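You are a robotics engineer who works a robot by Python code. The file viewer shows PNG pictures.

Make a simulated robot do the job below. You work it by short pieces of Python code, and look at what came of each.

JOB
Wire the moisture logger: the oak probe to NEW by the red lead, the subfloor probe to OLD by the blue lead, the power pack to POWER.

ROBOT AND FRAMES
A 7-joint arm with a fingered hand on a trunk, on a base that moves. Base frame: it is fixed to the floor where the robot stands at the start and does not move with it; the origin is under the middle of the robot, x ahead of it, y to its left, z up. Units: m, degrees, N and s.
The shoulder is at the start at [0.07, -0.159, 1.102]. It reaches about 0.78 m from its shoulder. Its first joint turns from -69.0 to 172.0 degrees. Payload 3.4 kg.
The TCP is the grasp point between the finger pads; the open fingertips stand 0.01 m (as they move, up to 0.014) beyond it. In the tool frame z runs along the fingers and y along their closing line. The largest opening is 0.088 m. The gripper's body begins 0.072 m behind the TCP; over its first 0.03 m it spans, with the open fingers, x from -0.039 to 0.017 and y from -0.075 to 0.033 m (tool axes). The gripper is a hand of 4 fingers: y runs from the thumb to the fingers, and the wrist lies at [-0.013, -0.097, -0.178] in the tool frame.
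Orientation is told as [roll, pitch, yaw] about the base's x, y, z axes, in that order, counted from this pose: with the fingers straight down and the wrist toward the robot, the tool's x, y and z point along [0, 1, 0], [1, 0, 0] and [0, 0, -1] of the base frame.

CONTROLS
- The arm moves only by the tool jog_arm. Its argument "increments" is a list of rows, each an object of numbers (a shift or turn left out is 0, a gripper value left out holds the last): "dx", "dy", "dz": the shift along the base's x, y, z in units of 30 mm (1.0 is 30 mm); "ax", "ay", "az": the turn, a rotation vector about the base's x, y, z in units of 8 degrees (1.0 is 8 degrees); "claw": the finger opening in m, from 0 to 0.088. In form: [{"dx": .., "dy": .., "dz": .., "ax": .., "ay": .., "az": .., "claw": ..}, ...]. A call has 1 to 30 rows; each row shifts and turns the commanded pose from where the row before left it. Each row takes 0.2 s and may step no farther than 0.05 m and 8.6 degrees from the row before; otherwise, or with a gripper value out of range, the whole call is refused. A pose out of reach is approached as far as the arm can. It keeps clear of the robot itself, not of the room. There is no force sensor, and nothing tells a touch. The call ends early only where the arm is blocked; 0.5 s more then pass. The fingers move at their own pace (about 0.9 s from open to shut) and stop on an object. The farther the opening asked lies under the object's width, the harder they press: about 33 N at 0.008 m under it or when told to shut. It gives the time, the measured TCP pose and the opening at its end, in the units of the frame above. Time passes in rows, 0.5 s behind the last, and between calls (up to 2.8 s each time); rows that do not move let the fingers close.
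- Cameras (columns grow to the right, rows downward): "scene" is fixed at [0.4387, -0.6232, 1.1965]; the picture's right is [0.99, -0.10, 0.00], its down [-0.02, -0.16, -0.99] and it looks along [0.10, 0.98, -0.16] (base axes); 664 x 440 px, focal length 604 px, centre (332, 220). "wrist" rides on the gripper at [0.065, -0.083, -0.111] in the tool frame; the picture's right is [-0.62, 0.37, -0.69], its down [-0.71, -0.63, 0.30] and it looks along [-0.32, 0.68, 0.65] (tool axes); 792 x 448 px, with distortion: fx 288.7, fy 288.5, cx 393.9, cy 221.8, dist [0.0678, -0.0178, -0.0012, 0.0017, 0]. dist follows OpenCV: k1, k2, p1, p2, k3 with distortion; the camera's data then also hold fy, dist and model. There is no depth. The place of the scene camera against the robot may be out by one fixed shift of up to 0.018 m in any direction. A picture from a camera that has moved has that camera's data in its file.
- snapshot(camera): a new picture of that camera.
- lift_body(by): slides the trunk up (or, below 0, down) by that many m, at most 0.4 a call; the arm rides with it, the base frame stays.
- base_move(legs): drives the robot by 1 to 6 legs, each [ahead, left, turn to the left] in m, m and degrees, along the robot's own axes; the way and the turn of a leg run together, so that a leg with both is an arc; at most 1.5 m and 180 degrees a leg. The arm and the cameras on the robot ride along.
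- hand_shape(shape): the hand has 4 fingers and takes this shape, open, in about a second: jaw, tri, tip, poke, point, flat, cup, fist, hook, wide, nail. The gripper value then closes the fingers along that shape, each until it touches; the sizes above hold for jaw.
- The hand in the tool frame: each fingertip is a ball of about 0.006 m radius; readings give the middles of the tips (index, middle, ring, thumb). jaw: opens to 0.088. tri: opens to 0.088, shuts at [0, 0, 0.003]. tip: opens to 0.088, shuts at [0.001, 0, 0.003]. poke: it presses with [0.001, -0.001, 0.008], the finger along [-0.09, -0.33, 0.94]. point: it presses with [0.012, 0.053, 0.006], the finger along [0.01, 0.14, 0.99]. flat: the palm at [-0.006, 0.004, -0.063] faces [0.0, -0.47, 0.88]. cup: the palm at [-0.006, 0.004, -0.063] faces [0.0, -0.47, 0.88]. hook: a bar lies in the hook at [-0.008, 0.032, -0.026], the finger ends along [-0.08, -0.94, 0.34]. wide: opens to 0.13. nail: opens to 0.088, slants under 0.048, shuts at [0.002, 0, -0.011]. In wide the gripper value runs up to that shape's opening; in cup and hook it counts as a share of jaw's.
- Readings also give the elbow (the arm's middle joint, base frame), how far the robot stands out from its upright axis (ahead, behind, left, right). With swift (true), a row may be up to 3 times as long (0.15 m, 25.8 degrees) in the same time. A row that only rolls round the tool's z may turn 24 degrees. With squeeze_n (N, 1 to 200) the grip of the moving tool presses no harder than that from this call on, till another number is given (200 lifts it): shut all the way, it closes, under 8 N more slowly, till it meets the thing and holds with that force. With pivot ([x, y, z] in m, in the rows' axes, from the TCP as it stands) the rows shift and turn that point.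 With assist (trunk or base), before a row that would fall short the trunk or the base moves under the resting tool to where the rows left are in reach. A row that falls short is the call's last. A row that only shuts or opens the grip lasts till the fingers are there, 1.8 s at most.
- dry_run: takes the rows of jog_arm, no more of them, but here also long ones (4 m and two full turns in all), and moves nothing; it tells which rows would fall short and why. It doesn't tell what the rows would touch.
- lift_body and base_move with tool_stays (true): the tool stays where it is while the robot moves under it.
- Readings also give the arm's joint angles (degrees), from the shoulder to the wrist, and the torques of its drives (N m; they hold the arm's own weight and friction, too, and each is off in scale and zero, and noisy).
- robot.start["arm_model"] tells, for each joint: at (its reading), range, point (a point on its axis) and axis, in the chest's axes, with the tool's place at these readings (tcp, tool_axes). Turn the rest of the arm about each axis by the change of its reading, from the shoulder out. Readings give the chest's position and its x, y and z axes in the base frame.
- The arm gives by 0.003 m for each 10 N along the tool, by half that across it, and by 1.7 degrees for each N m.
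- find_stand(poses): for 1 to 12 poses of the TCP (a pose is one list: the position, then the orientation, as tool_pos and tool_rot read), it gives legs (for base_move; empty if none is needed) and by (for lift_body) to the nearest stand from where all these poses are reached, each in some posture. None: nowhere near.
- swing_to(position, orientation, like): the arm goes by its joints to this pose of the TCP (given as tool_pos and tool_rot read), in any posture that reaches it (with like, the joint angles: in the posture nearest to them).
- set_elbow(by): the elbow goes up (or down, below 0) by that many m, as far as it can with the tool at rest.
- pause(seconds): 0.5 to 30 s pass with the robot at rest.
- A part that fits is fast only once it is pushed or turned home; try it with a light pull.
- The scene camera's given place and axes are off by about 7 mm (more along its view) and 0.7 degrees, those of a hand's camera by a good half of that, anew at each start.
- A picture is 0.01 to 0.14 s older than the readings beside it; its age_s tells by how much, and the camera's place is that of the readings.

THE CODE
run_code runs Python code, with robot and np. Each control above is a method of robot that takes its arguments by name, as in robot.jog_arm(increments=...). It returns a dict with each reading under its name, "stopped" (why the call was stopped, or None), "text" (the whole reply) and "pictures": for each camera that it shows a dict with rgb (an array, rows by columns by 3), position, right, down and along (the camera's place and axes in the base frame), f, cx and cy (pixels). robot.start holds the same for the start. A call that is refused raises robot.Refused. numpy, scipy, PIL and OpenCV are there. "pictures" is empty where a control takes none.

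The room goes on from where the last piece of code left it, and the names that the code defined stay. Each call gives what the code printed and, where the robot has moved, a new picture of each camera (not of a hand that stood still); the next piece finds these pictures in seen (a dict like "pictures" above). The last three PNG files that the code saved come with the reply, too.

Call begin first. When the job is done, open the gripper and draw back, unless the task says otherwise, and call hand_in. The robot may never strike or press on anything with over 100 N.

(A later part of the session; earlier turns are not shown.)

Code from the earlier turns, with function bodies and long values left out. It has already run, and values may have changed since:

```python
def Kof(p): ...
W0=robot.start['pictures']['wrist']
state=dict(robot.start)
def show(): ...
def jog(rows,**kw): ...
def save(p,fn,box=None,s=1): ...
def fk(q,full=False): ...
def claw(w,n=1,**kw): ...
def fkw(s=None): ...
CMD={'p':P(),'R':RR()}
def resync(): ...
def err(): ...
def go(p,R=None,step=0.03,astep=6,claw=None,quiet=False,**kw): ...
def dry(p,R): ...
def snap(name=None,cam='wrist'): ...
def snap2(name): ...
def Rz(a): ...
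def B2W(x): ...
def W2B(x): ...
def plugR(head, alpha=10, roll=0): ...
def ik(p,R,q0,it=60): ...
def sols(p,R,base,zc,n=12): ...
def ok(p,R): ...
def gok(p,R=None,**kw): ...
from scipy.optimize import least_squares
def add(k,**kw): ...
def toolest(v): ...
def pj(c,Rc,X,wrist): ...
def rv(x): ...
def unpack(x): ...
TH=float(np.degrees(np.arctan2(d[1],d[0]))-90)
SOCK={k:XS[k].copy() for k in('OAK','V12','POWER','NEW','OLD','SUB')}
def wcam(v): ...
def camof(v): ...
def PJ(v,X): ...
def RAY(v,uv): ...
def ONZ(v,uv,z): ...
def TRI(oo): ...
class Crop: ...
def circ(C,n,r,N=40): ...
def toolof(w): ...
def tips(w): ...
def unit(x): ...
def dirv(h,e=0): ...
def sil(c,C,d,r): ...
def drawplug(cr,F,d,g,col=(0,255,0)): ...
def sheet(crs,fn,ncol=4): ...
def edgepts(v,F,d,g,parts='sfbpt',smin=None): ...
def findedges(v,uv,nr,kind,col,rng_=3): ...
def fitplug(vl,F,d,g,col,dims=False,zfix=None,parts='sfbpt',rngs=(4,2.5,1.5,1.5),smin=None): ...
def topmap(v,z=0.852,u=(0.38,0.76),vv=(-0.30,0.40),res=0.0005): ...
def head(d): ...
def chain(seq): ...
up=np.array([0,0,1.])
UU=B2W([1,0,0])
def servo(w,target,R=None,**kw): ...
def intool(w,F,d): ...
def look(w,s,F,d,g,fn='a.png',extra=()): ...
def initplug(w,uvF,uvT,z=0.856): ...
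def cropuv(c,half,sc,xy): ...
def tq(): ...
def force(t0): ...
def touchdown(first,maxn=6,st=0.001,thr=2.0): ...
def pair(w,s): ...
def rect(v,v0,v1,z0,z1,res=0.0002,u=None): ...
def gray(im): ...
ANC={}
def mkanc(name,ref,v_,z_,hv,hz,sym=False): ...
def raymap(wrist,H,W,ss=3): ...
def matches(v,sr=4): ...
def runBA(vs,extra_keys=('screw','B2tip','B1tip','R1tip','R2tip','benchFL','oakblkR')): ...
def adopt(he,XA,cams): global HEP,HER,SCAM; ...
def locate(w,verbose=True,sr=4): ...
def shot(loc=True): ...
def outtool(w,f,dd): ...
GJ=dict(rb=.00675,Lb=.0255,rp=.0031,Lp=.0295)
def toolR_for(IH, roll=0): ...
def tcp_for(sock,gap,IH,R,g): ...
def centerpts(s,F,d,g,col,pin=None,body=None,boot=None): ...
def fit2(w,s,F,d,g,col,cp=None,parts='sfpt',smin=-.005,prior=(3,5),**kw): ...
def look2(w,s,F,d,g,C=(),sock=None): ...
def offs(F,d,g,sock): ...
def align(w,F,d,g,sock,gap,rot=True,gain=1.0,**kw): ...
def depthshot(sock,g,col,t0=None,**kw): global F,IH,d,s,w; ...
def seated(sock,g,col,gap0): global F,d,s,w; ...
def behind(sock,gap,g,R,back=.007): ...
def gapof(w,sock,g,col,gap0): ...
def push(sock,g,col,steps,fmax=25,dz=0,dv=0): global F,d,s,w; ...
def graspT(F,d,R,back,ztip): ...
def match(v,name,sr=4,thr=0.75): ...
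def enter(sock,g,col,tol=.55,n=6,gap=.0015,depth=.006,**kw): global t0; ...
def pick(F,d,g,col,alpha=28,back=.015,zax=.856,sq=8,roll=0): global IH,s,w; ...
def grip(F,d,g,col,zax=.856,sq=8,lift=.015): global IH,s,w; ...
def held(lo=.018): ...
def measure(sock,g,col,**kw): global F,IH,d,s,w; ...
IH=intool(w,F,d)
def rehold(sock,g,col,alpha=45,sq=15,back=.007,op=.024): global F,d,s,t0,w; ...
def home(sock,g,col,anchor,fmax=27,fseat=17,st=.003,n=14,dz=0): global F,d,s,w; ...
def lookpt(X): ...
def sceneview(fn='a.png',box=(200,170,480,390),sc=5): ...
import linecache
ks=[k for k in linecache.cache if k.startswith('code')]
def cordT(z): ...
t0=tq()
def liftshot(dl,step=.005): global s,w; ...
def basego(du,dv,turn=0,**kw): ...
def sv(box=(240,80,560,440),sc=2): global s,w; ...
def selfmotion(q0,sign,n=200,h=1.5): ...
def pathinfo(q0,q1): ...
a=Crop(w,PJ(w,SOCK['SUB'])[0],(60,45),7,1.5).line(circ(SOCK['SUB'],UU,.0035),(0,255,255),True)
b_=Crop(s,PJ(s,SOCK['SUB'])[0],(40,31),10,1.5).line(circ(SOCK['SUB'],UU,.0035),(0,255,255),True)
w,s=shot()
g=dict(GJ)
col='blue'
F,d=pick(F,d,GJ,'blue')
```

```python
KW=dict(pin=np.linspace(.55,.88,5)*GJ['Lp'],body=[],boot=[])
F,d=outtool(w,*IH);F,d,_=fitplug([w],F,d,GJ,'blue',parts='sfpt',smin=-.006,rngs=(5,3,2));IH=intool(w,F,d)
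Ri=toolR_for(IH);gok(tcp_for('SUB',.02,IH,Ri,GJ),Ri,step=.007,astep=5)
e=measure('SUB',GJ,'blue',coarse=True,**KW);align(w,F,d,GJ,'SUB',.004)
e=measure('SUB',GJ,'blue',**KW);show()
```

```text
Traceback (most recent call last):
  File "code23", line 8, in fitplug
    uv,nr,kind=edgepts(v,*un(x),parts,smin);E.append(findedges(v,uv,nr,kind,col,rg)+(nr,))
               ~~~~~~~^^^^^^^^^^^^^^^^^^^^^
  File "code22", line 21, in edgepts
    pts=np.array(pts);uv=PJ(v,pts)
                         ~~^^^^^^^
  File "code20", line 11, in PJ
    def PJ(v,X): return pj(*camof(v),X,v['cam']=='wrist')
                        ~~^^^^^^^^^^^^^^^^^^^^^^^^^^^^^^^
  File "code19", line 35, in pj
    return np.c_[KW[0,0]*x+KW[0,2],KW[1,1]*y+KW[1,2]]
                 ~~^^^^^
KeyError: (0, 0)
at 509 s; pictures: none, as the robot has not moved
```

```python
MK=KW
KW=Kof(W0);print(KW)
assert abs(KW[0,0]-288.7)<1
w,s=shot();held()
F,d=outtool(w,*IH);F,d,_=fitplug([w],F,d,GJ,'blue',parts='sfpt',smin=-.006,rngs=(5,3,2));IH=intool(w,F,d)
Ri=toolR_for(IH);gok(tcp_for('SUB',.02,IH,Ri,GJ),Ri,step=.007,astep=5)
e=measure('SUB',GJ,'blue',coarse=True,**MK);align(w,F,d,GJ,'SUB',.004)
e=measure('SUB',GJ,'blue',**MK);show()
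```

```text
[[288.7   0.  393.9]
 [  0.  288.5 221.8]
 [  0.    0.    1. ]]
locate n=1 shift [-0.4 -0.3 -0.5] rms px 0.01 sd [0.47 0.31 0.29]
plug F [ 0.565  -0.2141  0.8739] head(bench) 9.9 elev -4.4 dims  med res 0.22
in tool: F [14.4 -4.5  7.4] yaw 2.0 alpha 32.2
  read-cmd mm [ 0.2 -0.5  2.4] deg [-0.2 -0.1  0. ] | fk-cmd [0.6 0.6 3.5] [-0.2 -0.1  0. ] grip 0.0119
locate n=2 shift [ 0.5  0.4 -0.2] rms px 0.07 sd [0.26 0.28 0.4 ]
plug F [ 0.6735 -0.2511  0.8995] head(bench) 5.8 elev 8.1 dims  med res 0.21
fit F [ 0.6734 -0.2512  0.8993] head 7.3 elev 10.6 scene res [('p', 1.4), ('p', 1.6), ('p', -1.5), ('p', -0.9), ('p', -0.1)]
in tool: F [13.8 -2.7 10.2] yaw -5.2 alpha 21.6
tip-socket mm (u,v,z) [-18.85   1.52   5.27]
  read-cmd mm [ 1.8 -0.9  0.5] deg [-0.2 -0.1 -0. ] | fk-cmd [0.1 0.4 2.3] [-0.2 -0.3 -0. ] grip 0.0119
locate n=1 shift [ 0.2  0.1 -0. ] rms px 0.01 sd [0.14 0.35 0.48]
fit F [ 0.6868 -0.2507  0.8961] head 1.2 elev 2.0 scene res [('p', -0.9), ('p', 0.4), ('p', 0.5)]
in tool: F [12.7 -1.3 12. ] yaw -6.5 alpha 19.7
tip-socket mm (u,v,z) [-4.76 -1.1  -2.4 ]
t 515.4 pos [0.7164, -0.0239, 0.9019] rot [21.7, -0.5, -76.7] grip 0.0119 q [109.3, 76.0, 47.4, 64.0, 60.1, 72.1, -47.7] base [-0.0607, 0.0796, 49.5] chest [-0.0575, 0.0791, 1.1409] elbow [0.3659, -0.0734, 1.1514]
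at 515 s; pictures: scene, wrist, a.png
```

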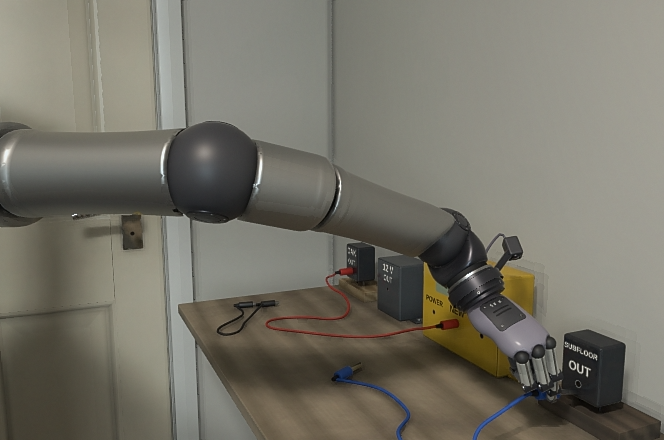

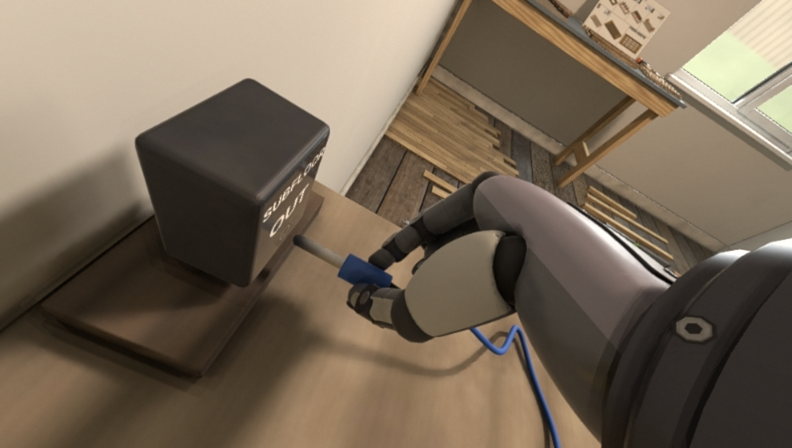

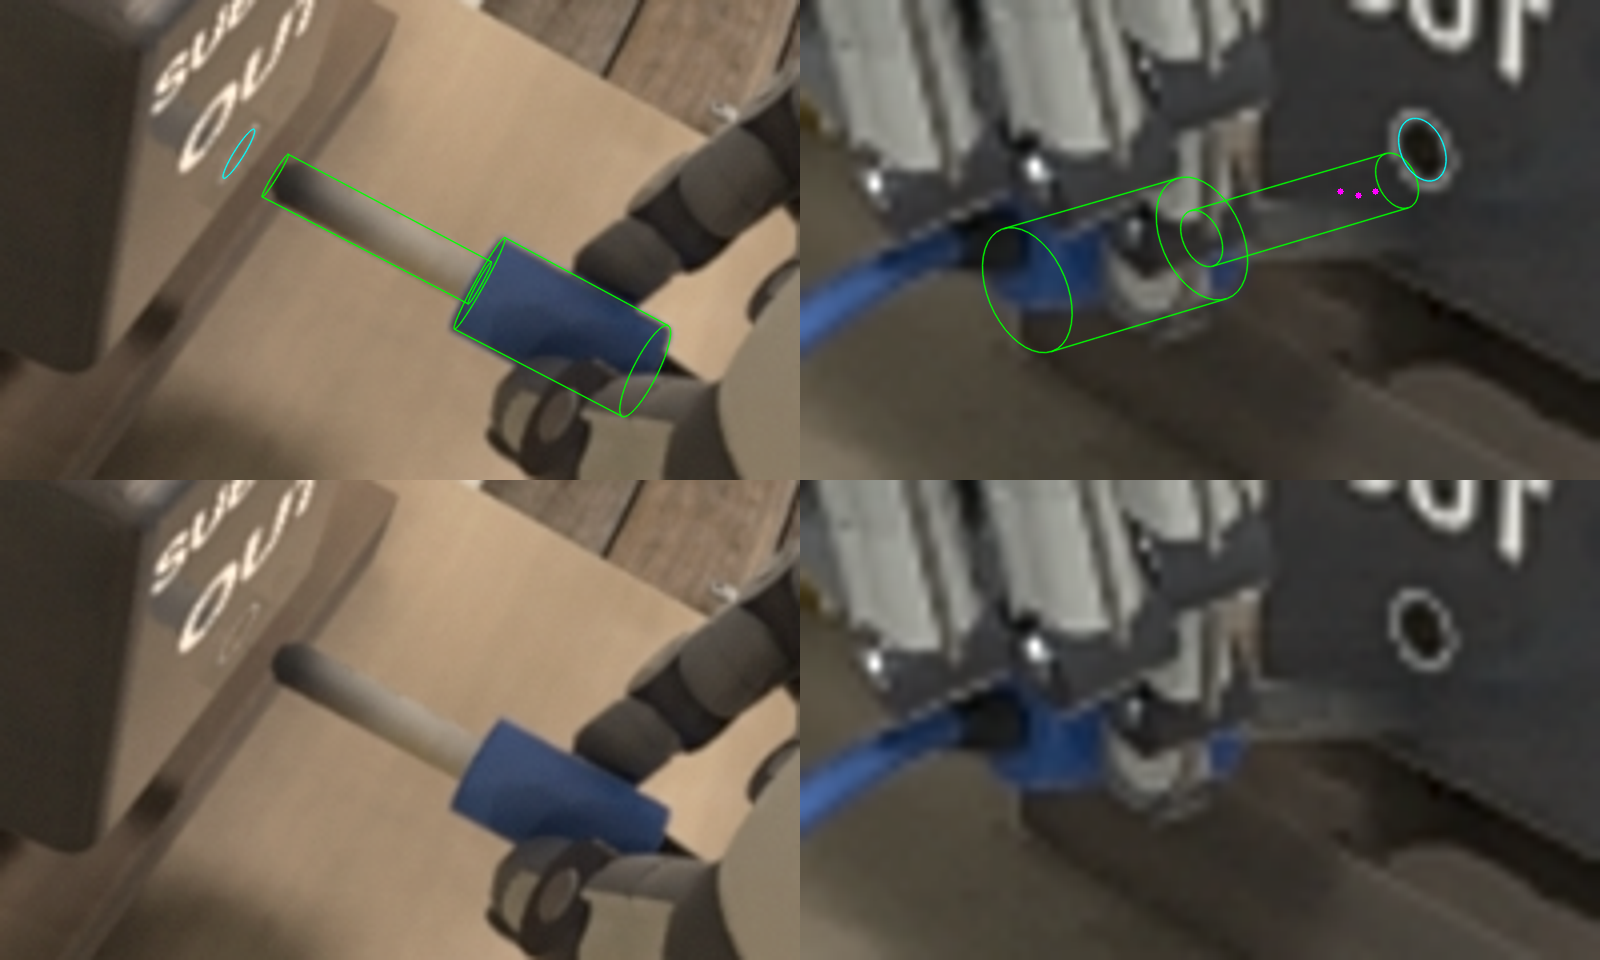

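```python
def fit3(w,s,F,d,g,col,SE,parts='sfpt',smin=-.005,syaw=1.2,rgs=(3,2,1.5),yaw0=0,prior=(4,8),wk=1):
    # SE: list of (kind, side(+1 lower/-1 upper), s) silhouette points to use in the scene picture
    x0=np.r_[F*1e3,head(d),np.degrees(np.arcsin(d[2]))];x=np.zeros(5);p_,R_=toolof(w);cs=camof(s)[0]
    def un(x): x=x+x0;return x[:3]/1e3,dirv(x[3],x[4])
    def spts(F,d):
        o=[];n_=[]
        for kind,side,ss in SE:
            a,b,_,_=sil(cs,F+ss*d,d,{'b':g['rb'],'p':g['rp']}[kind]);e=min(a,b,key=lambda t:t[2]*side);X=F+ss*d+e
            q=PJ(s,[X,X+1e-3*d,X+1e-3*unit(e)]);tg=unit(q[1]-q[0]);n=np.array([-tg[1],tg[0]]);o.append(q[0]);n_.append(n*np.sign(n@(q[2]-q[0])))
        return np.array(o).reshape(-1,2),np.array(n_).reshape(-1,2)
    for rg in rgs:
        uv,nr,kind=edgepts(w,*un(x),g,parts,smin);q,wt=findedges(w,uv,nr,kind,col,rg)
        us,ns=spts(*un(x));qs,ws=findedges(s,us,ns,[k[0] for k in SE],col,rg) if SE else (us,np.zeros(0))
        def rs(x):
            F,d=un(x);a=((edgepts(w,F,d,g,parts,smin)[0]-q)*nr).sum(1)*wt/.4;b=((spts(F,d)[0]-qs)*ns).sum(1)*ws/.25*wk
            a=np.r_[a,b];dd=R_.T@d
            return np.r_[x[:3]/prior[0],x[3:]/prior[1],(np.degrees(np.arcsin(dd[1]))-yaw0)/syaw,np.sign(a)*np.sqrt(2*(np.sqrt(1+a*a)-1)+1e-12)]
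        so=least_squares(rs,x,bounds=(-30,30));x=so.x
    F,d=un(x);print('fit F',W2B(F),'head',round(head(d)-TH,1),'elev',round(np.degrees(np.arcsin(d[2])),1),'scene res',[(k[0],round(float(r),1),round(float(w_),1)) for k,r,w_ in zip(SE,so.fun[len(so.fun)-len(SE):],ws)])
    return F,d,[(0,q_,w_,'') for q_,w_ in zip(qs,ws) if w_>0]
SE=[('b',1,-.024),('b',1,-.022),('b',1,-.020),('b',1,-.018),('b',1,-.002)]+[('p',sd,a) for sd in(1,-1) for a in(.010,.013,.016)]
IH=(np.array([.0134,-.0019,.012]),unit(np.array([np.cos(np.radians(27.9)),0,np.sin(np.radians(27.9))])))
F,d=outtool(w,*IH);F,d,C=fit3(w,s,F,d,GJ,'blue',SE);IH=intool(w,F,d);e=offs(F,d,GJ,'SUB');look2(w,s,F,d,GJ,C,'SUB')
save(Crop(s,PJ(s,F)[0],(40,20),14,2.5).im,'b.png')
```

```text
fit F [ 0.687  -0.2505  0.8963] head -4.1 elev -6.4 scene res [('b', -0.0, 1.0), ('b', -0.0, 1.0), ('b', -0.0, 1.0), ('b', -0.0, 1.0), ('b', -0.4, 0.7), ('p', -0.1, 0.6), ('p', -0.1, 0.6), ('p', -0.1, 0.6), ('p', -0.8, 0.6), ('p', -0.2, 0.6), ('p', 0.6, 0.4)]
in tool: F [12.9 -1.5 11.8] yaw -1.3 alpha 28.1
tip-socket mm (u,v,z) [-4.81 -3.65 -6.47]
at 515 s; pictures: a.png, b.png
```

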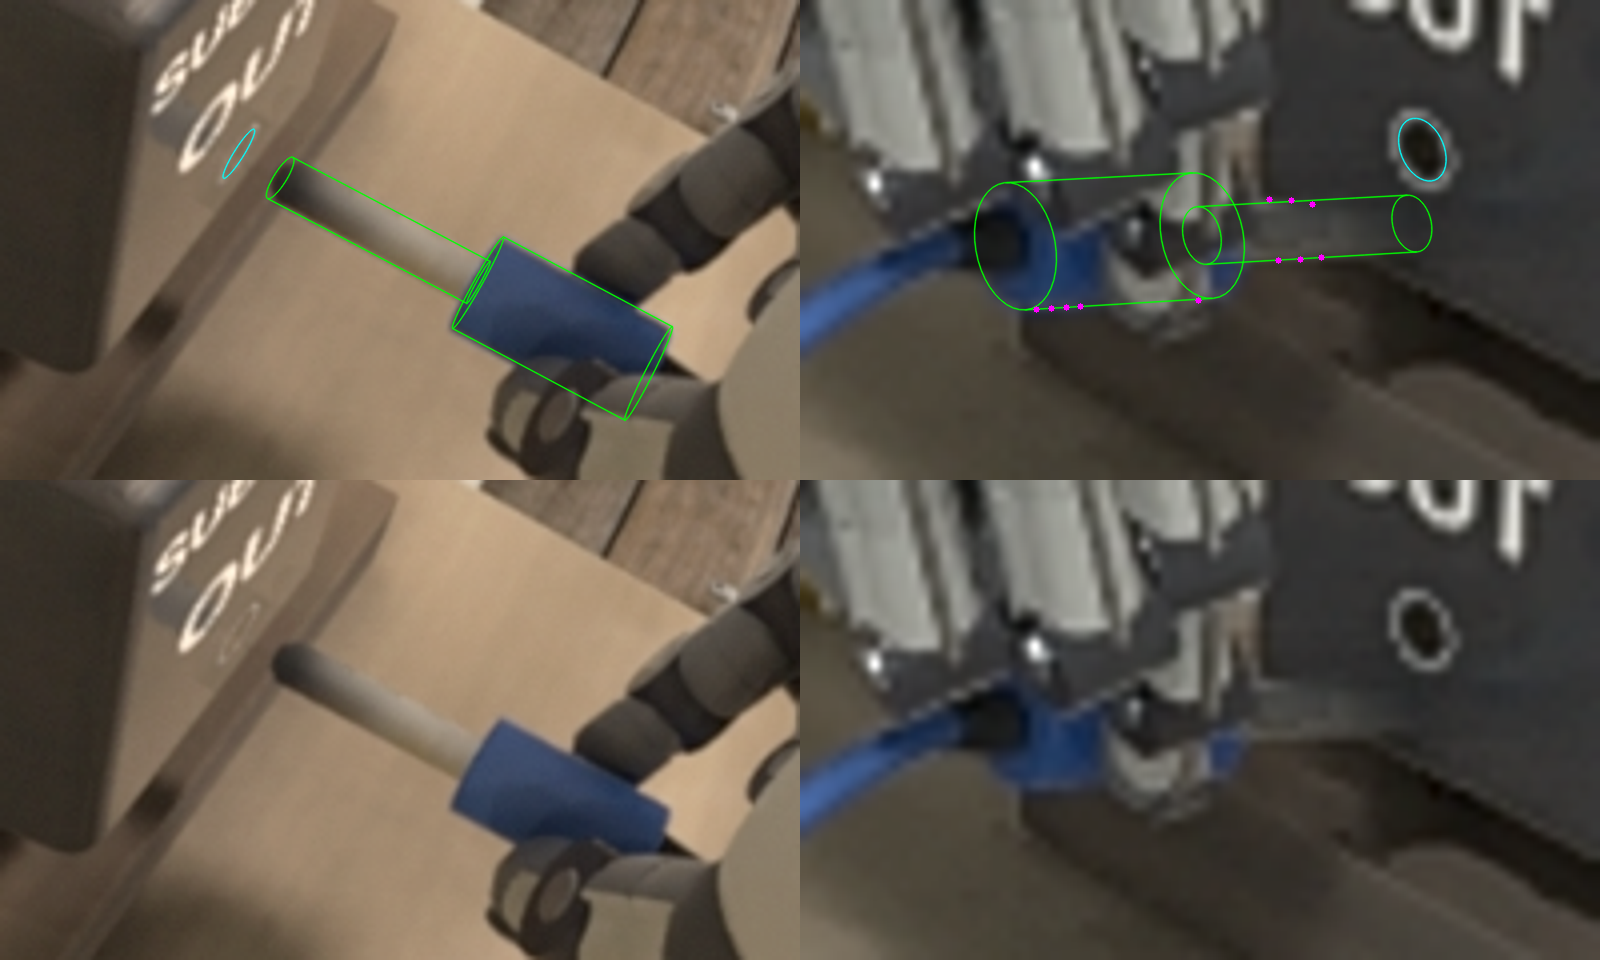

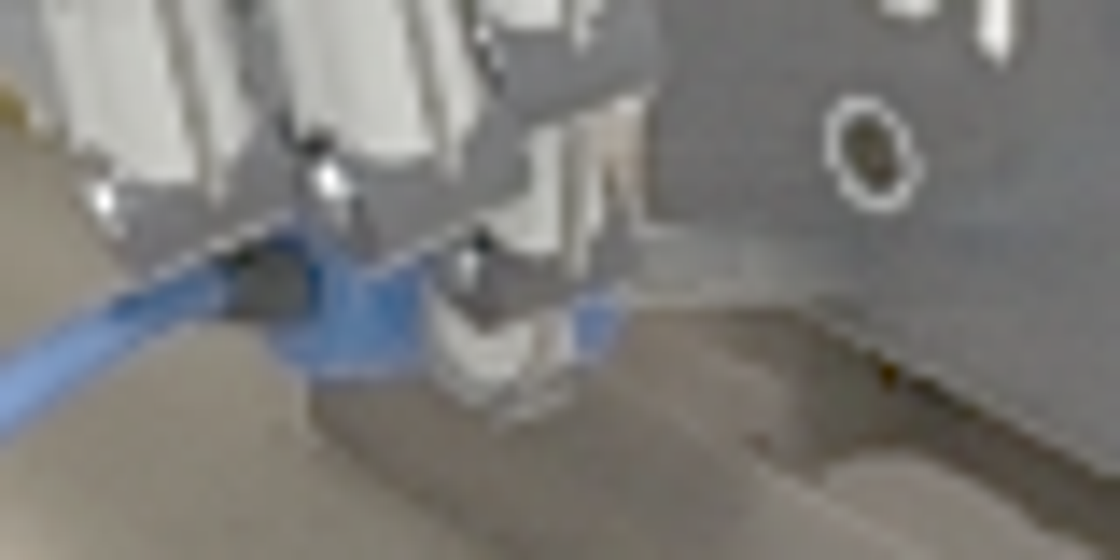

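```python
def measure3(sock,g,col,SE,**kw):
    global IH,F,d,w,s
    held(g.get('lo',.018));w,s=shot();F,d=outtool(w,*IH)
    F,d,C=fit3(w,s,F,d,g,col,SE,**kw);IH=intool(w,F,d);e=offs(F,d,g,sock);look2(w,s,F,d,g,C,sock)
    if len(C)<3: raise RuntimeError('plug not seen')
    return e
def depth3(sock,g,col,SE,**kw):
    global IH,F,d,w,s
    w,s=shot();F,d=outtool(w,*IH);vis=float(np.clip((SOCK[sock]-F)@UU-.003,.0031,g['Lp']))
    F,d,C=fit3(w,s,F,d,dict(g,Lp=vis),col,[k for k in SE if k[2]<vis-.002],parts='sfp' if vis>.0075 else 'sf',**kw);IH=intool(w,F,d)
    print('body front - socket mm',(W2B(F-SOCK[sock])*1e3).round(1),'force',W2B(force(t0)).round(1),'tips',state['fingertips'][0],state['fingertips'][3]);look2(w,s,F,d,g,C,sock)
def enter3(sock,g,col,SE,tol=.55,n=6,gap=.0015,depth=.006,**kw):
    global t0
    for i in range(n):
        e=measure3(sock,g,col,SE,**kw)
        if np.hypot(e[1],e[2])<tol and e[0]>-3: break
        align(w,F,d,g,sock,gap,rot=False,gain=.75,step=.002)
    else: return False
    t0=tq();off=W2B(F-SOCK[sock]);a=-e[0]*1e-3+.002
    go(CMD['p']+B2W([a,0,0]),step=.002,quiet=True)
    go(CMD['p']+B2W([depth-.002,-off[1]*.8,-off[2]*.8]),step=.0015)
    depth3(sock,g,col,SE,**kw);return True
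e=measure3('SUB',GJ,'blue',SE);align(w,F,d,GJ,'SUB',.004)
print(enter3('SUB',GJ,'blue',SE))
```

```text
locate n=1 shift [ 0.2  0.1 -0. ] rms px 0.01 sd [0.14 0.35 0.48]
fit F [ 0.687  -0.2505  0.8963] head -4.2 elev -6.4 scene res [('b', 0.0, 1.0), ('b', -0.0, 1.0), ('b', -0.0, 1.0), ('b', -0.0, 1.0), ('b', -0.4, 0.8), ('p', -0.1, 0.6), ('p', -0.1, 0.6), ('p', -0.1, 0.6), ('p', -0.8, 0.6), ('p', -0.2, 0.6), ('p', 0.7, 0.5)]
in tool: F [12.9 -1.5 11.8] yaw -1.2 alpha 28.1
tip-socket mm (u,v,z) [-4.85 -3.65 -6.47]
  read-cmd mm [ 0.5 -1.  -0.3] deg [-0.3 -0.1  0. ] | fk-cmd [-0.4 -0.3  1.6] [-0.2 -0.2  0. ] grip 0.0118
locate n=2 shift [ 0.4 -0.1  0.2] rms px 0.05 sd [0.19 0.32 0.45]
fit F [ 0.6863 -0.2489  0.8984] head 0.8 elev 0.5 scene res [('b', -0.4, 1.0), ('b', 0.1, 1.0), ('b', 0.1, 1.0), ('b', 0.1, 1.0), ('b', 0.0, 0.0), ('p', 0.1, 0.5), ('p', -0.5, 0.6), ('p', -0.2, 0.6), ('p', 0.0, 0.0), ('p', -0.4, 0.6), ('p', -0.4, 0.6)]
in tool: F [12.4 -2.2 12. ] yaw -1.9 alpha 27.5
tip-socket mm (u,v,z) [-5.25  0.49 -0.79]
  read-cmd mm [-1.  -0.   1.7] deg [-0.2 -0.1  0.1] | fk-cmd [-1.6  0.1  2.1] [-0.3 -0.1  0.1] grip 0.0118
locate n=1 shift [ 0.3  0.2 -0. ] rms px 0.01 sd [0.19 0.34 0.47]
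fit F [ 0.6889 -0.248   0.8996] head 3.8 elev -0.6 scene res [('b', 0.1, 1.0), ('b', -0.4, 1.0), ('b', 0.1, 1.0), ('b', -0.4, 1.0), ('b', -1.1, 0.3), ('p', 0.0, 0.0), ('p', -0.0, 0.6), ('p', -0.6, 0.6), ('p', -2.1, 0.6), ('p', -0.3, 0.6), ('p', -0.3, 0.6)]
in tool: F [12.1 -2.1 12.6] yaw -4.9 alpha 28.6
tip-socket mm (u,v,z) [-2.69  2.97 -0.28]
  read-cmd mm [-0.6  1.2  1.3] deg [-0.3 -0.1  0.1] | fk-cmd [-1.6  0.   1.8] [-0.3 -0.1 -0. ] grip 0.0119
locate n=1 shift [ 0.5 -0.1  0.2] rms px 0.01 sd [0.18 0.33 0.47]
fit F [ 0.6909 -0.2507  0.9004] head 0.4 elev 0.1 scene res [('b', 0.0, 1.0), ('b', 0.5, 1.0), ('b', 0.0, 1.0), ('b', -0.5, 1.0), ('b', -1.0, 0.3), ('p', -1.0, 0.6), ('p', -0.8, 0.6), ('p', -0.2, 0.5), ('p', -0.4, 0.6), ('p', -0.4, 0.6), ('p', -0.4, 0.6)]
in tool: F [12.8 -1.6 12.1] yaw -1.5 alpha 27.9
tip-socket mm (u,v,z) [-0.69 -1.53  0.96]
  read-cmd mm [-1.3 -1.4  1. ] deg [-0.3 -0.1  0.1] | fk-cmd [-0.8  0.3  1.8] [-0.2 -0.2  0.1] grip 0.0119
locate n=1 shift [0.8 0.2 0.1] rms px 0.01 sd [0.19 0.34 0.47]
fit F [ 0.6906 -0.2502  0.8994] head 0.5 elev -0.1 scene res [('b', 0.3, 1.0), ('b', -0.2, 1.0), ('b', -0.1, 1.0), ('b', -0.1, 1.0), ('b', -1.2, 0.3), ('p', -0.5, 0.6), ('p', -0.2, 0.6), ('p', -0.2, 0.6), ('p', -0.4, 0.6), ('p', -0.7, 0.6), ('p', -0.1, 0.6)]
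in tool: F [12.9 -1.6 12. ] yaw -1.6 alpha 28.1
tip-socket mm (u,v,z) [-0.97 -0.98 -0.15]
  read-cmd mm [-0.6 -1.9  0.7] deg [-0.3 -0.1  0.1] | fk-cmd [-0.3 -0.6  1.2] [-0.3 -0.1  0.1] grip 0.0119
locate n=1 shift [0.8 0.4 0. ] rms px 0.01 sd [0.19 0.34 0.47]
fit F [ 0.6903 -0.2501  0.899 ] head 0.5 elev -0.2 scene res [('b', -0.2, 1.0), ('b', -0.2, 1.0), ('b', 0.3, 1.0), ('b', -0.1, 1.0), ('b', -0.6, 0.3), ('p', -0.8, 0.6), ('p', -0.3, 0.6), ('p', 0.0, 0.6), ('p', -0.3, 0.6), ('p', -0.3, 0.6), ('p', -0.6, 0.6)]
in tool: F [12.8 -1.6 11.9] yaw -1.6 alpha 28.1
tip-socket mm (u,v,z) [-1.22 -0.9  -0.59]
  read-cmd mm [-1.6 -1.2  0.7] deg [-0.3 -0.1  0.1] | fk-cmd [-1.7 -0.7  1.1] [-0.2 -0.1 -0. ] grip 0.0119
locate n=1 shift [0.7 0.2 0.2] rms px 0.01 sd [0.19 0.34 0.47]
fit F [ 0.6891 -0.2492  0.8995] head 0.5 elev -0.3 scene res [('b', -0.0, 1.0), ('b', -0.0, 1.0), ('b', -0.0, 1.0), ('b', -0.0, 1.0), ('b', -0.9, 0.3), ('p', -0.3, 0.6), ('p', -0.3, 0.6), ('p', -0.3, 0.6), ('p', -0.5, 0.6), ('p', -0.3, 0.6), ('p', -0.2, 0.6)]
in tool: F [12.8 -1.5 12. ] yaw -1.6 alpha 28.3
tip-socket mm (u,v,z) [-2.41  0.02 -0.11]
  read-cmd mm [ 0.2 -0.9  1. ] deg [-0.3 -0.1  0.1] | fk-cmd [-0.5 -1.3  1.9] [-0.2 -0.1  0. ] grip 0.012
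locate n=1 shift [0.5 0.1 0.1] rms px 0.01 sd [0.16 0.34 0.48]
fit F [ 0.6981 -0.2498  0.8997] head 0.7 elev -1.5 scene res [('b', -0.0, 1.0), ('b', -0.0, 1.0), ('b', -0.0, 1.0), ('b', -0.1, 1.0), ('b', -1.2, 0.3), ('p', -0.4, 0.6), ('p', -0.1, 0.4), ('p', 0.3, 0.3), ('p', -0.7, 0.4), ('p', -0.7, 0.2), ('p', -0.8, 0.3)]
in tool: F [12.6 -1.6 12.3] yaw -1.8 alpha 29.5
body front - socket mm [-22.9  -0.8   0.2] force [-1.6  1.1  2.8] tips [0.0008, 0.0087, 0.0034] [0.0, -0.0129, 0.0025]
True
at 522 s; pictures: scene, wrist, a.png
```

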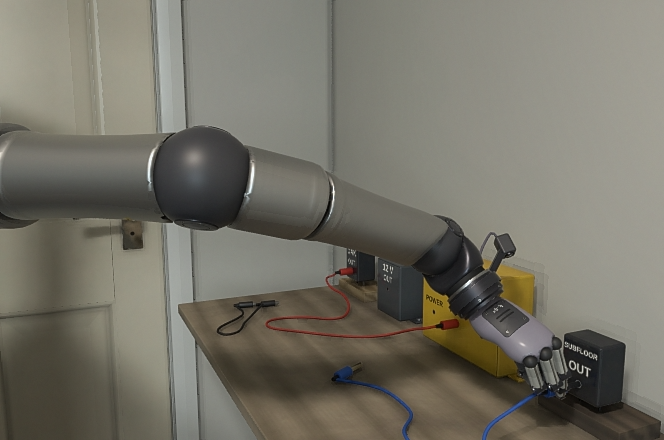

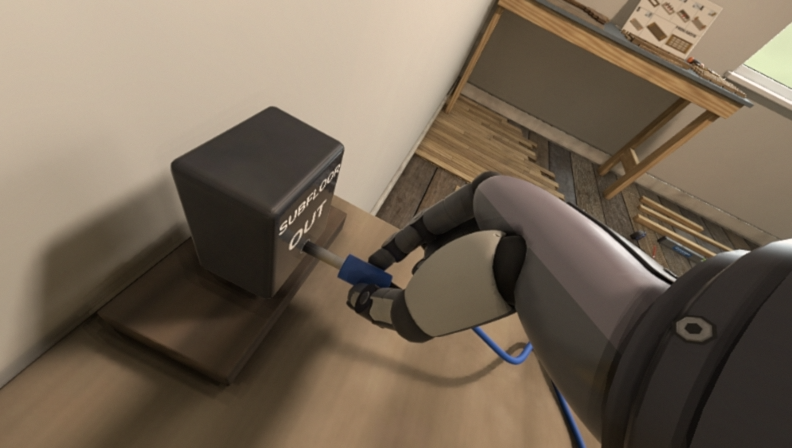

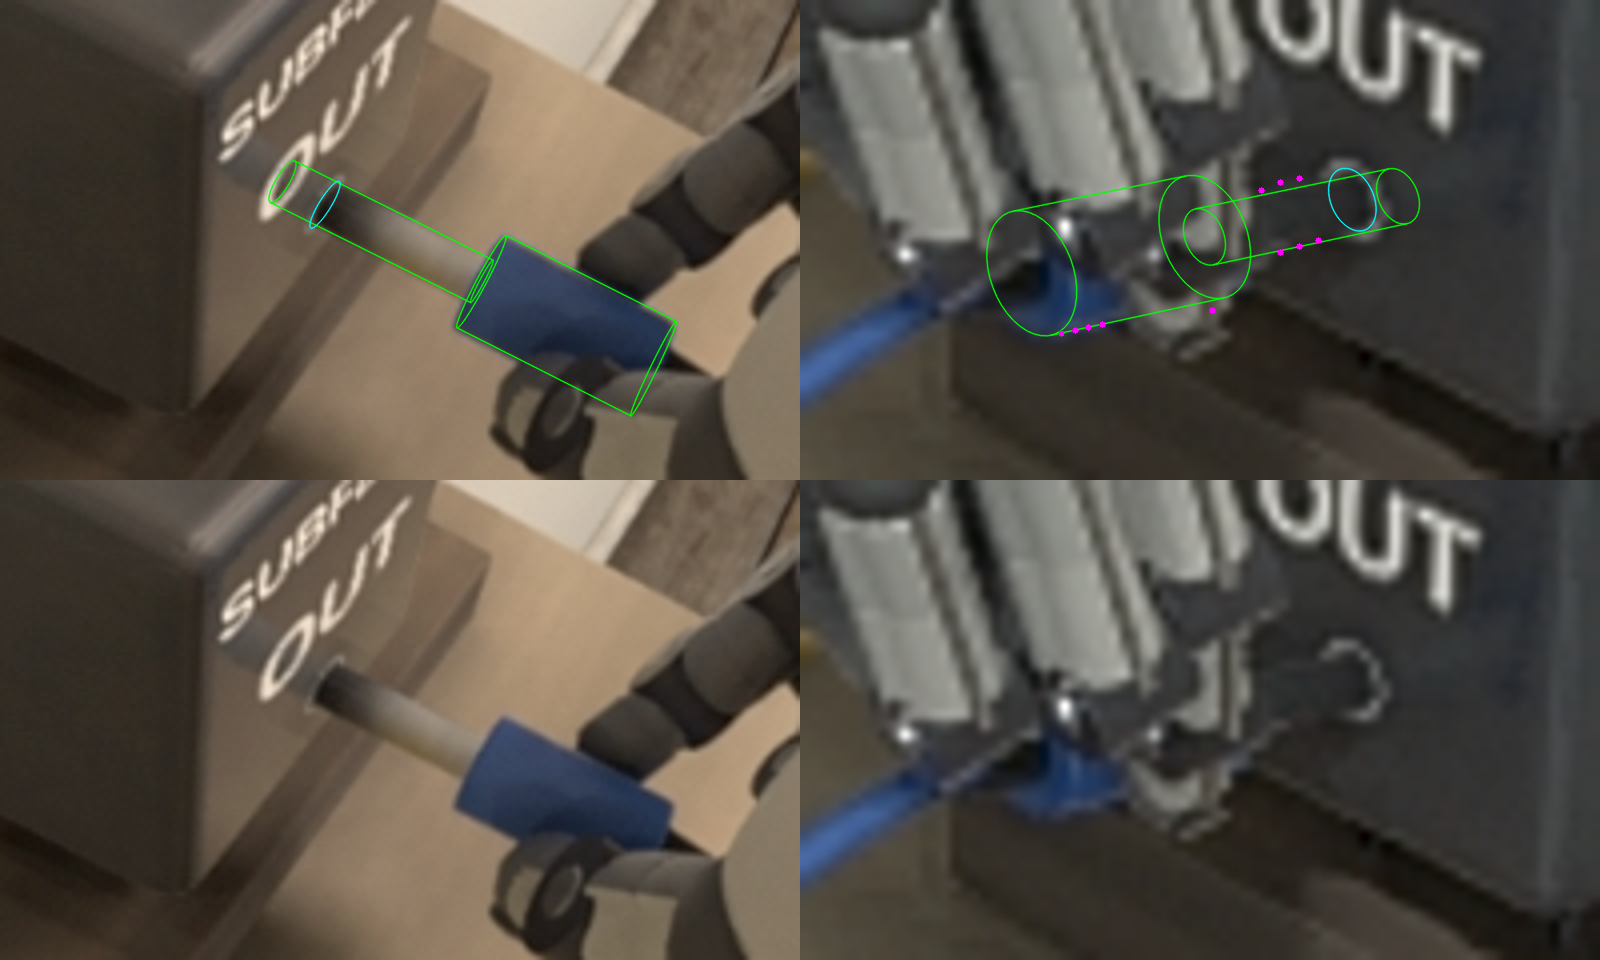

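```python
SEb=SE[:4]
go(CMD['p']+B2W([.006,.0005,0]),step=.002);depth3('SUB',GJ,'blue',SEb)
go(CMD['p']+B2W([.006,0,0]),step=.002);depth3('SUB',GJ,'blue',SEb)
```

```text
read-cmd mm [-0.4 -1.9 -0.2] deg [-0.2 -0.1  0. ] | fk-cmd [-1.6 -0.6  1.7] [-0.2 -0.1 -0. ] grip 0.0115
locate n=1 shift [ 0.6 -0.   0.2] rms px 0.02 sd [0.15 0.35 0.48]
fit F [ 0.7024 -0.2491  0.899 ] head -1.0 elev -2.1 scene res [('b', -0.3, 1.0), ('b', 0.1, 1.0), ('b', 0.1, 1.0), ('b', 0.1, 1.0)]
in tool: F [11.4 -1.1 11.8] yaw -0.1 alpha 30.1
body front - socket mm [-18.7  -0.1  -0.5] force [-3.5  0.5  1.4] tips [0.0008, 0.0087, 0.0034] [-0.0019, -0.013, 0.0021]
  read-cmd mm [-0.4 -1.5 -1.2] deg [-0.3 -0.1  0. ] | fk-cmd [-1.5 -1.5  1.7] [-0.3 -0.1 -0.1] grip 0.0121
locate n=1 shift [ 0.8  0.3 -0. ] rms px 0.06 sd [0.16 0.36 0.49]
fit F [ 0.7074 -0.2495  0.899 ] head -0.8 elev -2.2 scene res [('b', -0.2, 1.0), ('b', -0.1, 1.0), ('b', 0.4, 1.0), ('b', -0.1, 1.0)]
in tool: F [11.  -1.3 11.2] yaw -0.3 alpha 30.1
body front - socket mm [-13.7  -0.5  -0.5] force [-5.4  1.2  3.8] tips [0.0008, 0.0087, 0.0034] [-0.0019, -0.013, 0.0021]
at 524 s; pictures: scene, wrist, a.png
```

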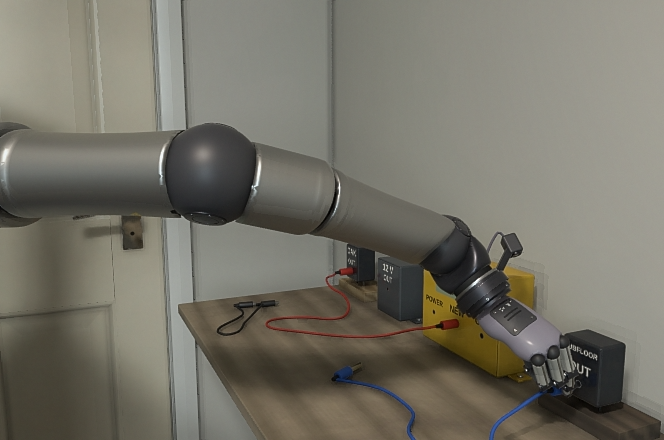

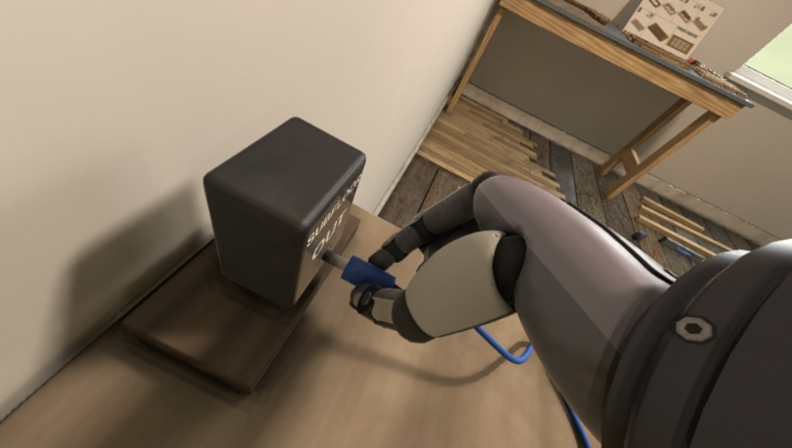

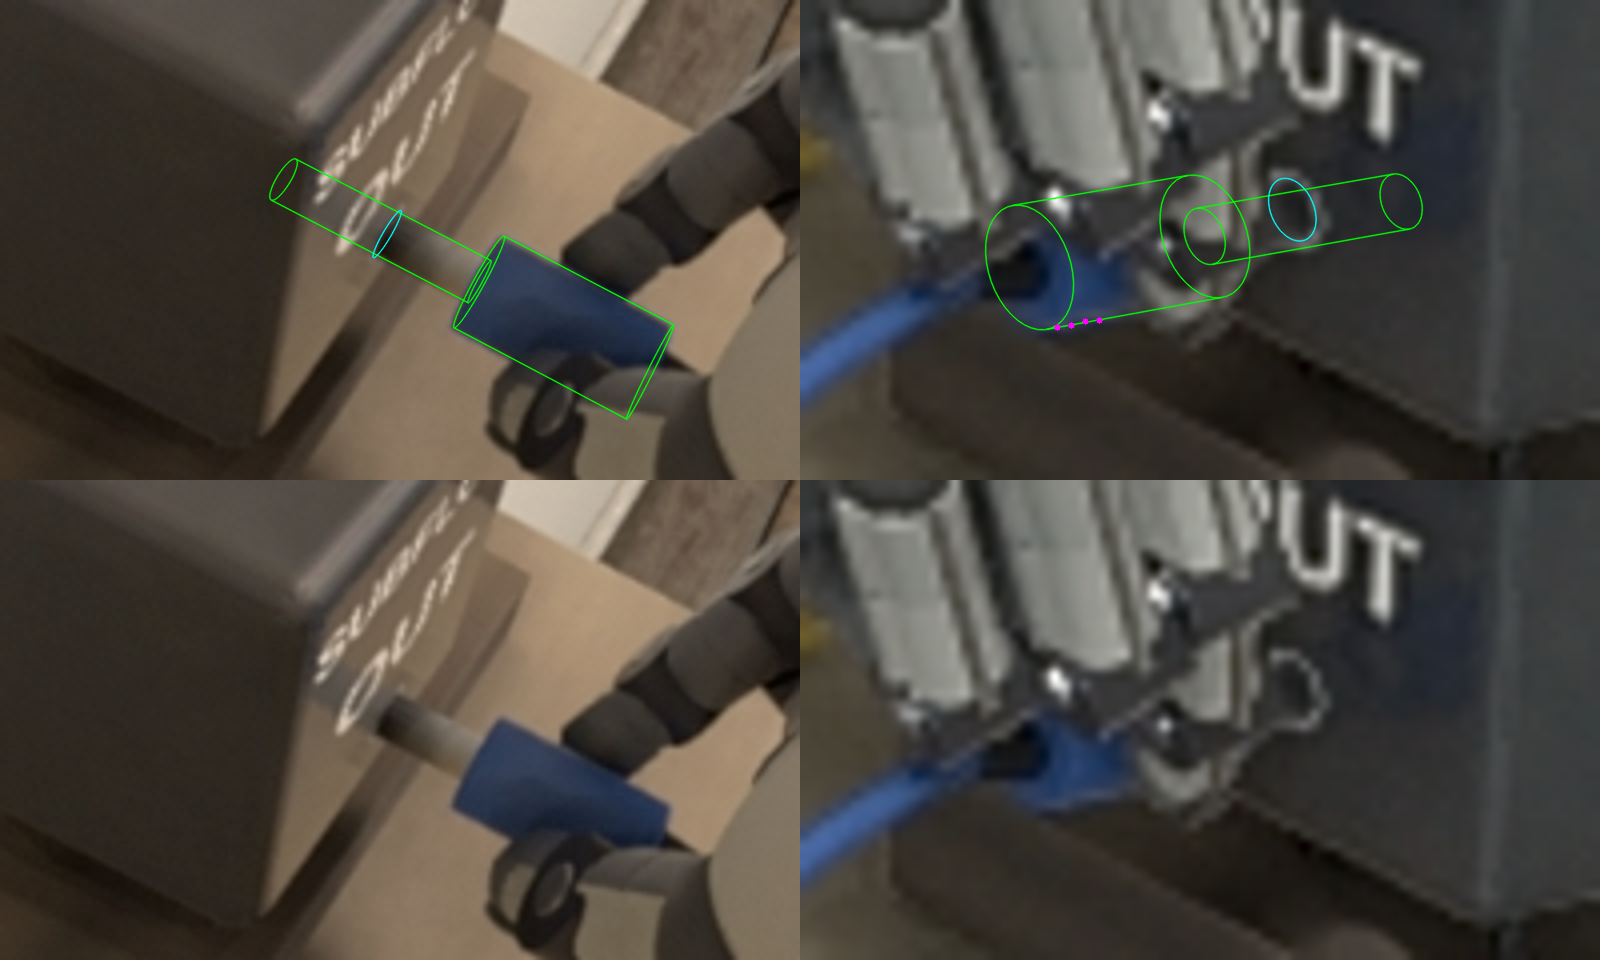

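```python
ANC.pop('SUB',None)
rehold('SUB',GJ,'blue')
```

```text
locate n=1 shift [0.3 0.1 0. ] rms px 0.02 sd [0.16 0.36 0.48]
gap after release 0.0135
  read-cmd mm [ 0.6 -0.8  1.1] deg [-0.2 -0.2 -0.2] | fk-cmd [ 0.4 -0.9  1.2] [-0.1 -0.3 -0.1] grip 0.0242
locate n=1 shift [-0.2  0.  -0.1] rms px 0.0 sd [0.3  0.29 0.44]
gap 0.012750000000000001
  read-cmd mm [ 0.7 -0.9  1.1] deg [-0.1 -0.3 -0.3] | fk-cmd [ 0.3 -1.9  1.6] [-0.2 -0.4 -0.3] grip 0.0242
locate n=1 shift [ 0.3  0.4 -0.1] rms px 0.01 sd [0.32 0.31 0.41]
[ 0.0415 -0.1457  0.3317]
locate n=1 shift [-0.1  0.1 -0.2] rms px 0.0 sd [0.32 0.31 0.41]
[[0.001, 0.0031, 0.0032], [-0.0076, -0.0021, -0.0483], [-0.0204, -0.004, -0.0551], [-0.0002, -0.0095, 0.0035]] [-0.9626 -1.0818  0.9092] [array([-32.8803,  -5.5829,   1.2927]), array([-33.4964,   7.0193,   0.2465])]
at 534 s; pictures: scene, wrist, a.png
```

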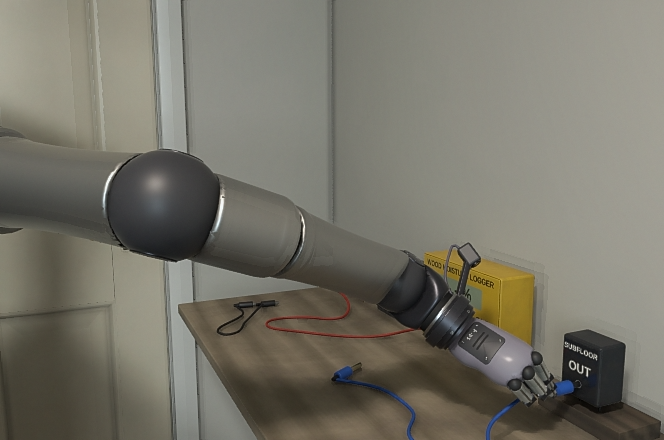

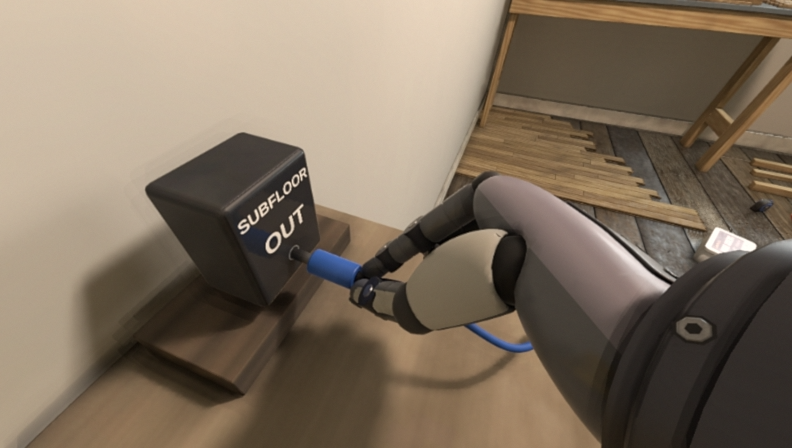

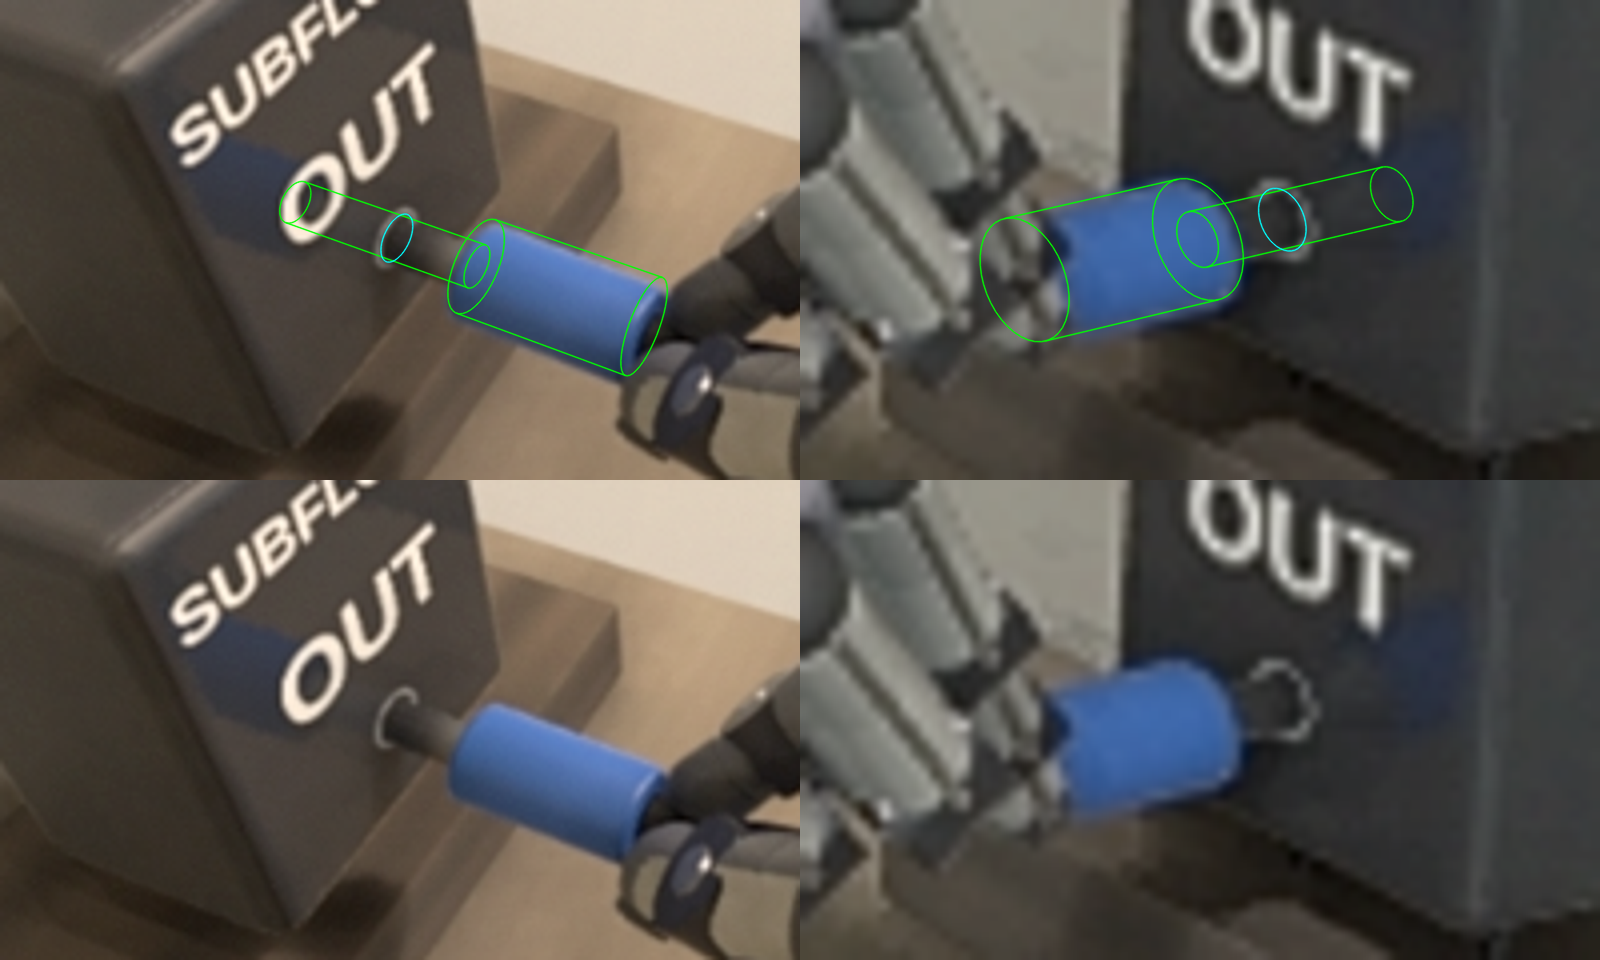

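```python
go(CMD['p']-.0006*up,quiet=True)
home('SUB',GJ,'blue','tSUBo',dz=-.0001)
```

```text
gap 13.2 force [-1.7 -2.1  3.8] tcp [-48.3  -1.5   4.5] box px [ 0.  -0.1] tips [0.0045, 0.0021, 0.0028] [-0.0012, -0.0093, 0.0035]
gap 13.0 force [-7.9 -1.3  5.5] tcp [-46.5  -2.3   4.7] box px [ 0.  -0.1] tips [0.0036, 0.0016, 0.0037] [-0.0014, -0.0086, 0.003]
gap 13.0 force [-12.3   0.4   8.5] tcp [-46.3  -2.7   5.4] box px [ 0.  -0.1] tips [0.0036, 0.0016, 0.0037] [-0.0012, -0.0094, 0.0027]
gap 12.8 force [-17.8   1.8   6.1] tcp [-44.6  -3.8   6. ] box px [ 0.  -0.1] tips [0.0016, 0.0023, 0.0031] [-0.002, -0.0089, 0.0036]
gap 12.8 force [-22.    0.3   7.4] tcp [-43.9  -3.6   6.7] box px [ 0.  -0.1] tips [0.0016, 0.0023, 0.0031] [-0.002, -0.0089, 0.0036]
gap 11.5 force [-15.    0.4  13. ] tcp [-37.7  -1.8   9.1] box px [ 0.  -0.1] tips [0.0028, 0.0009, 0.0026] [-0.0049, -0.0061, 0.002]
gap 11.5 force [-18.7   1.3  14.4] tcp [-37.2  -1.9   9.7] box px [ 0.  -0.1] tips [0.0028, 0.0009, 0.0026] [-0.0059, -0.0073, 0.003]
gap 11.5 force [-20.9   1.6  15.3] tcp [-36.   -1.3  10.6] box px [ 0.  -0.1] tips [0.0037, -0.0002, 0.0023] [-0.0071, -0.0057, 0.0021]
gap 11.2 force [-23.1   9.4  10.8] tcp [-31.2   3.1  10.9] box px [ 0.  -0.1] tips [0.0028, -0.0076, -0.0006] [-0.0112, -0.0016, 0.0003]
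gap 11.0 force [-28.1  11.3  14.1] tcp [-29.6   3.1  11.1] box px [ 0.  -0.1] tips [0.0028, -0.0076, -0.0006] [-0.0124, -0.0016, -0.0014]
at 547 s; pictures: scene, wrist, a.png
```

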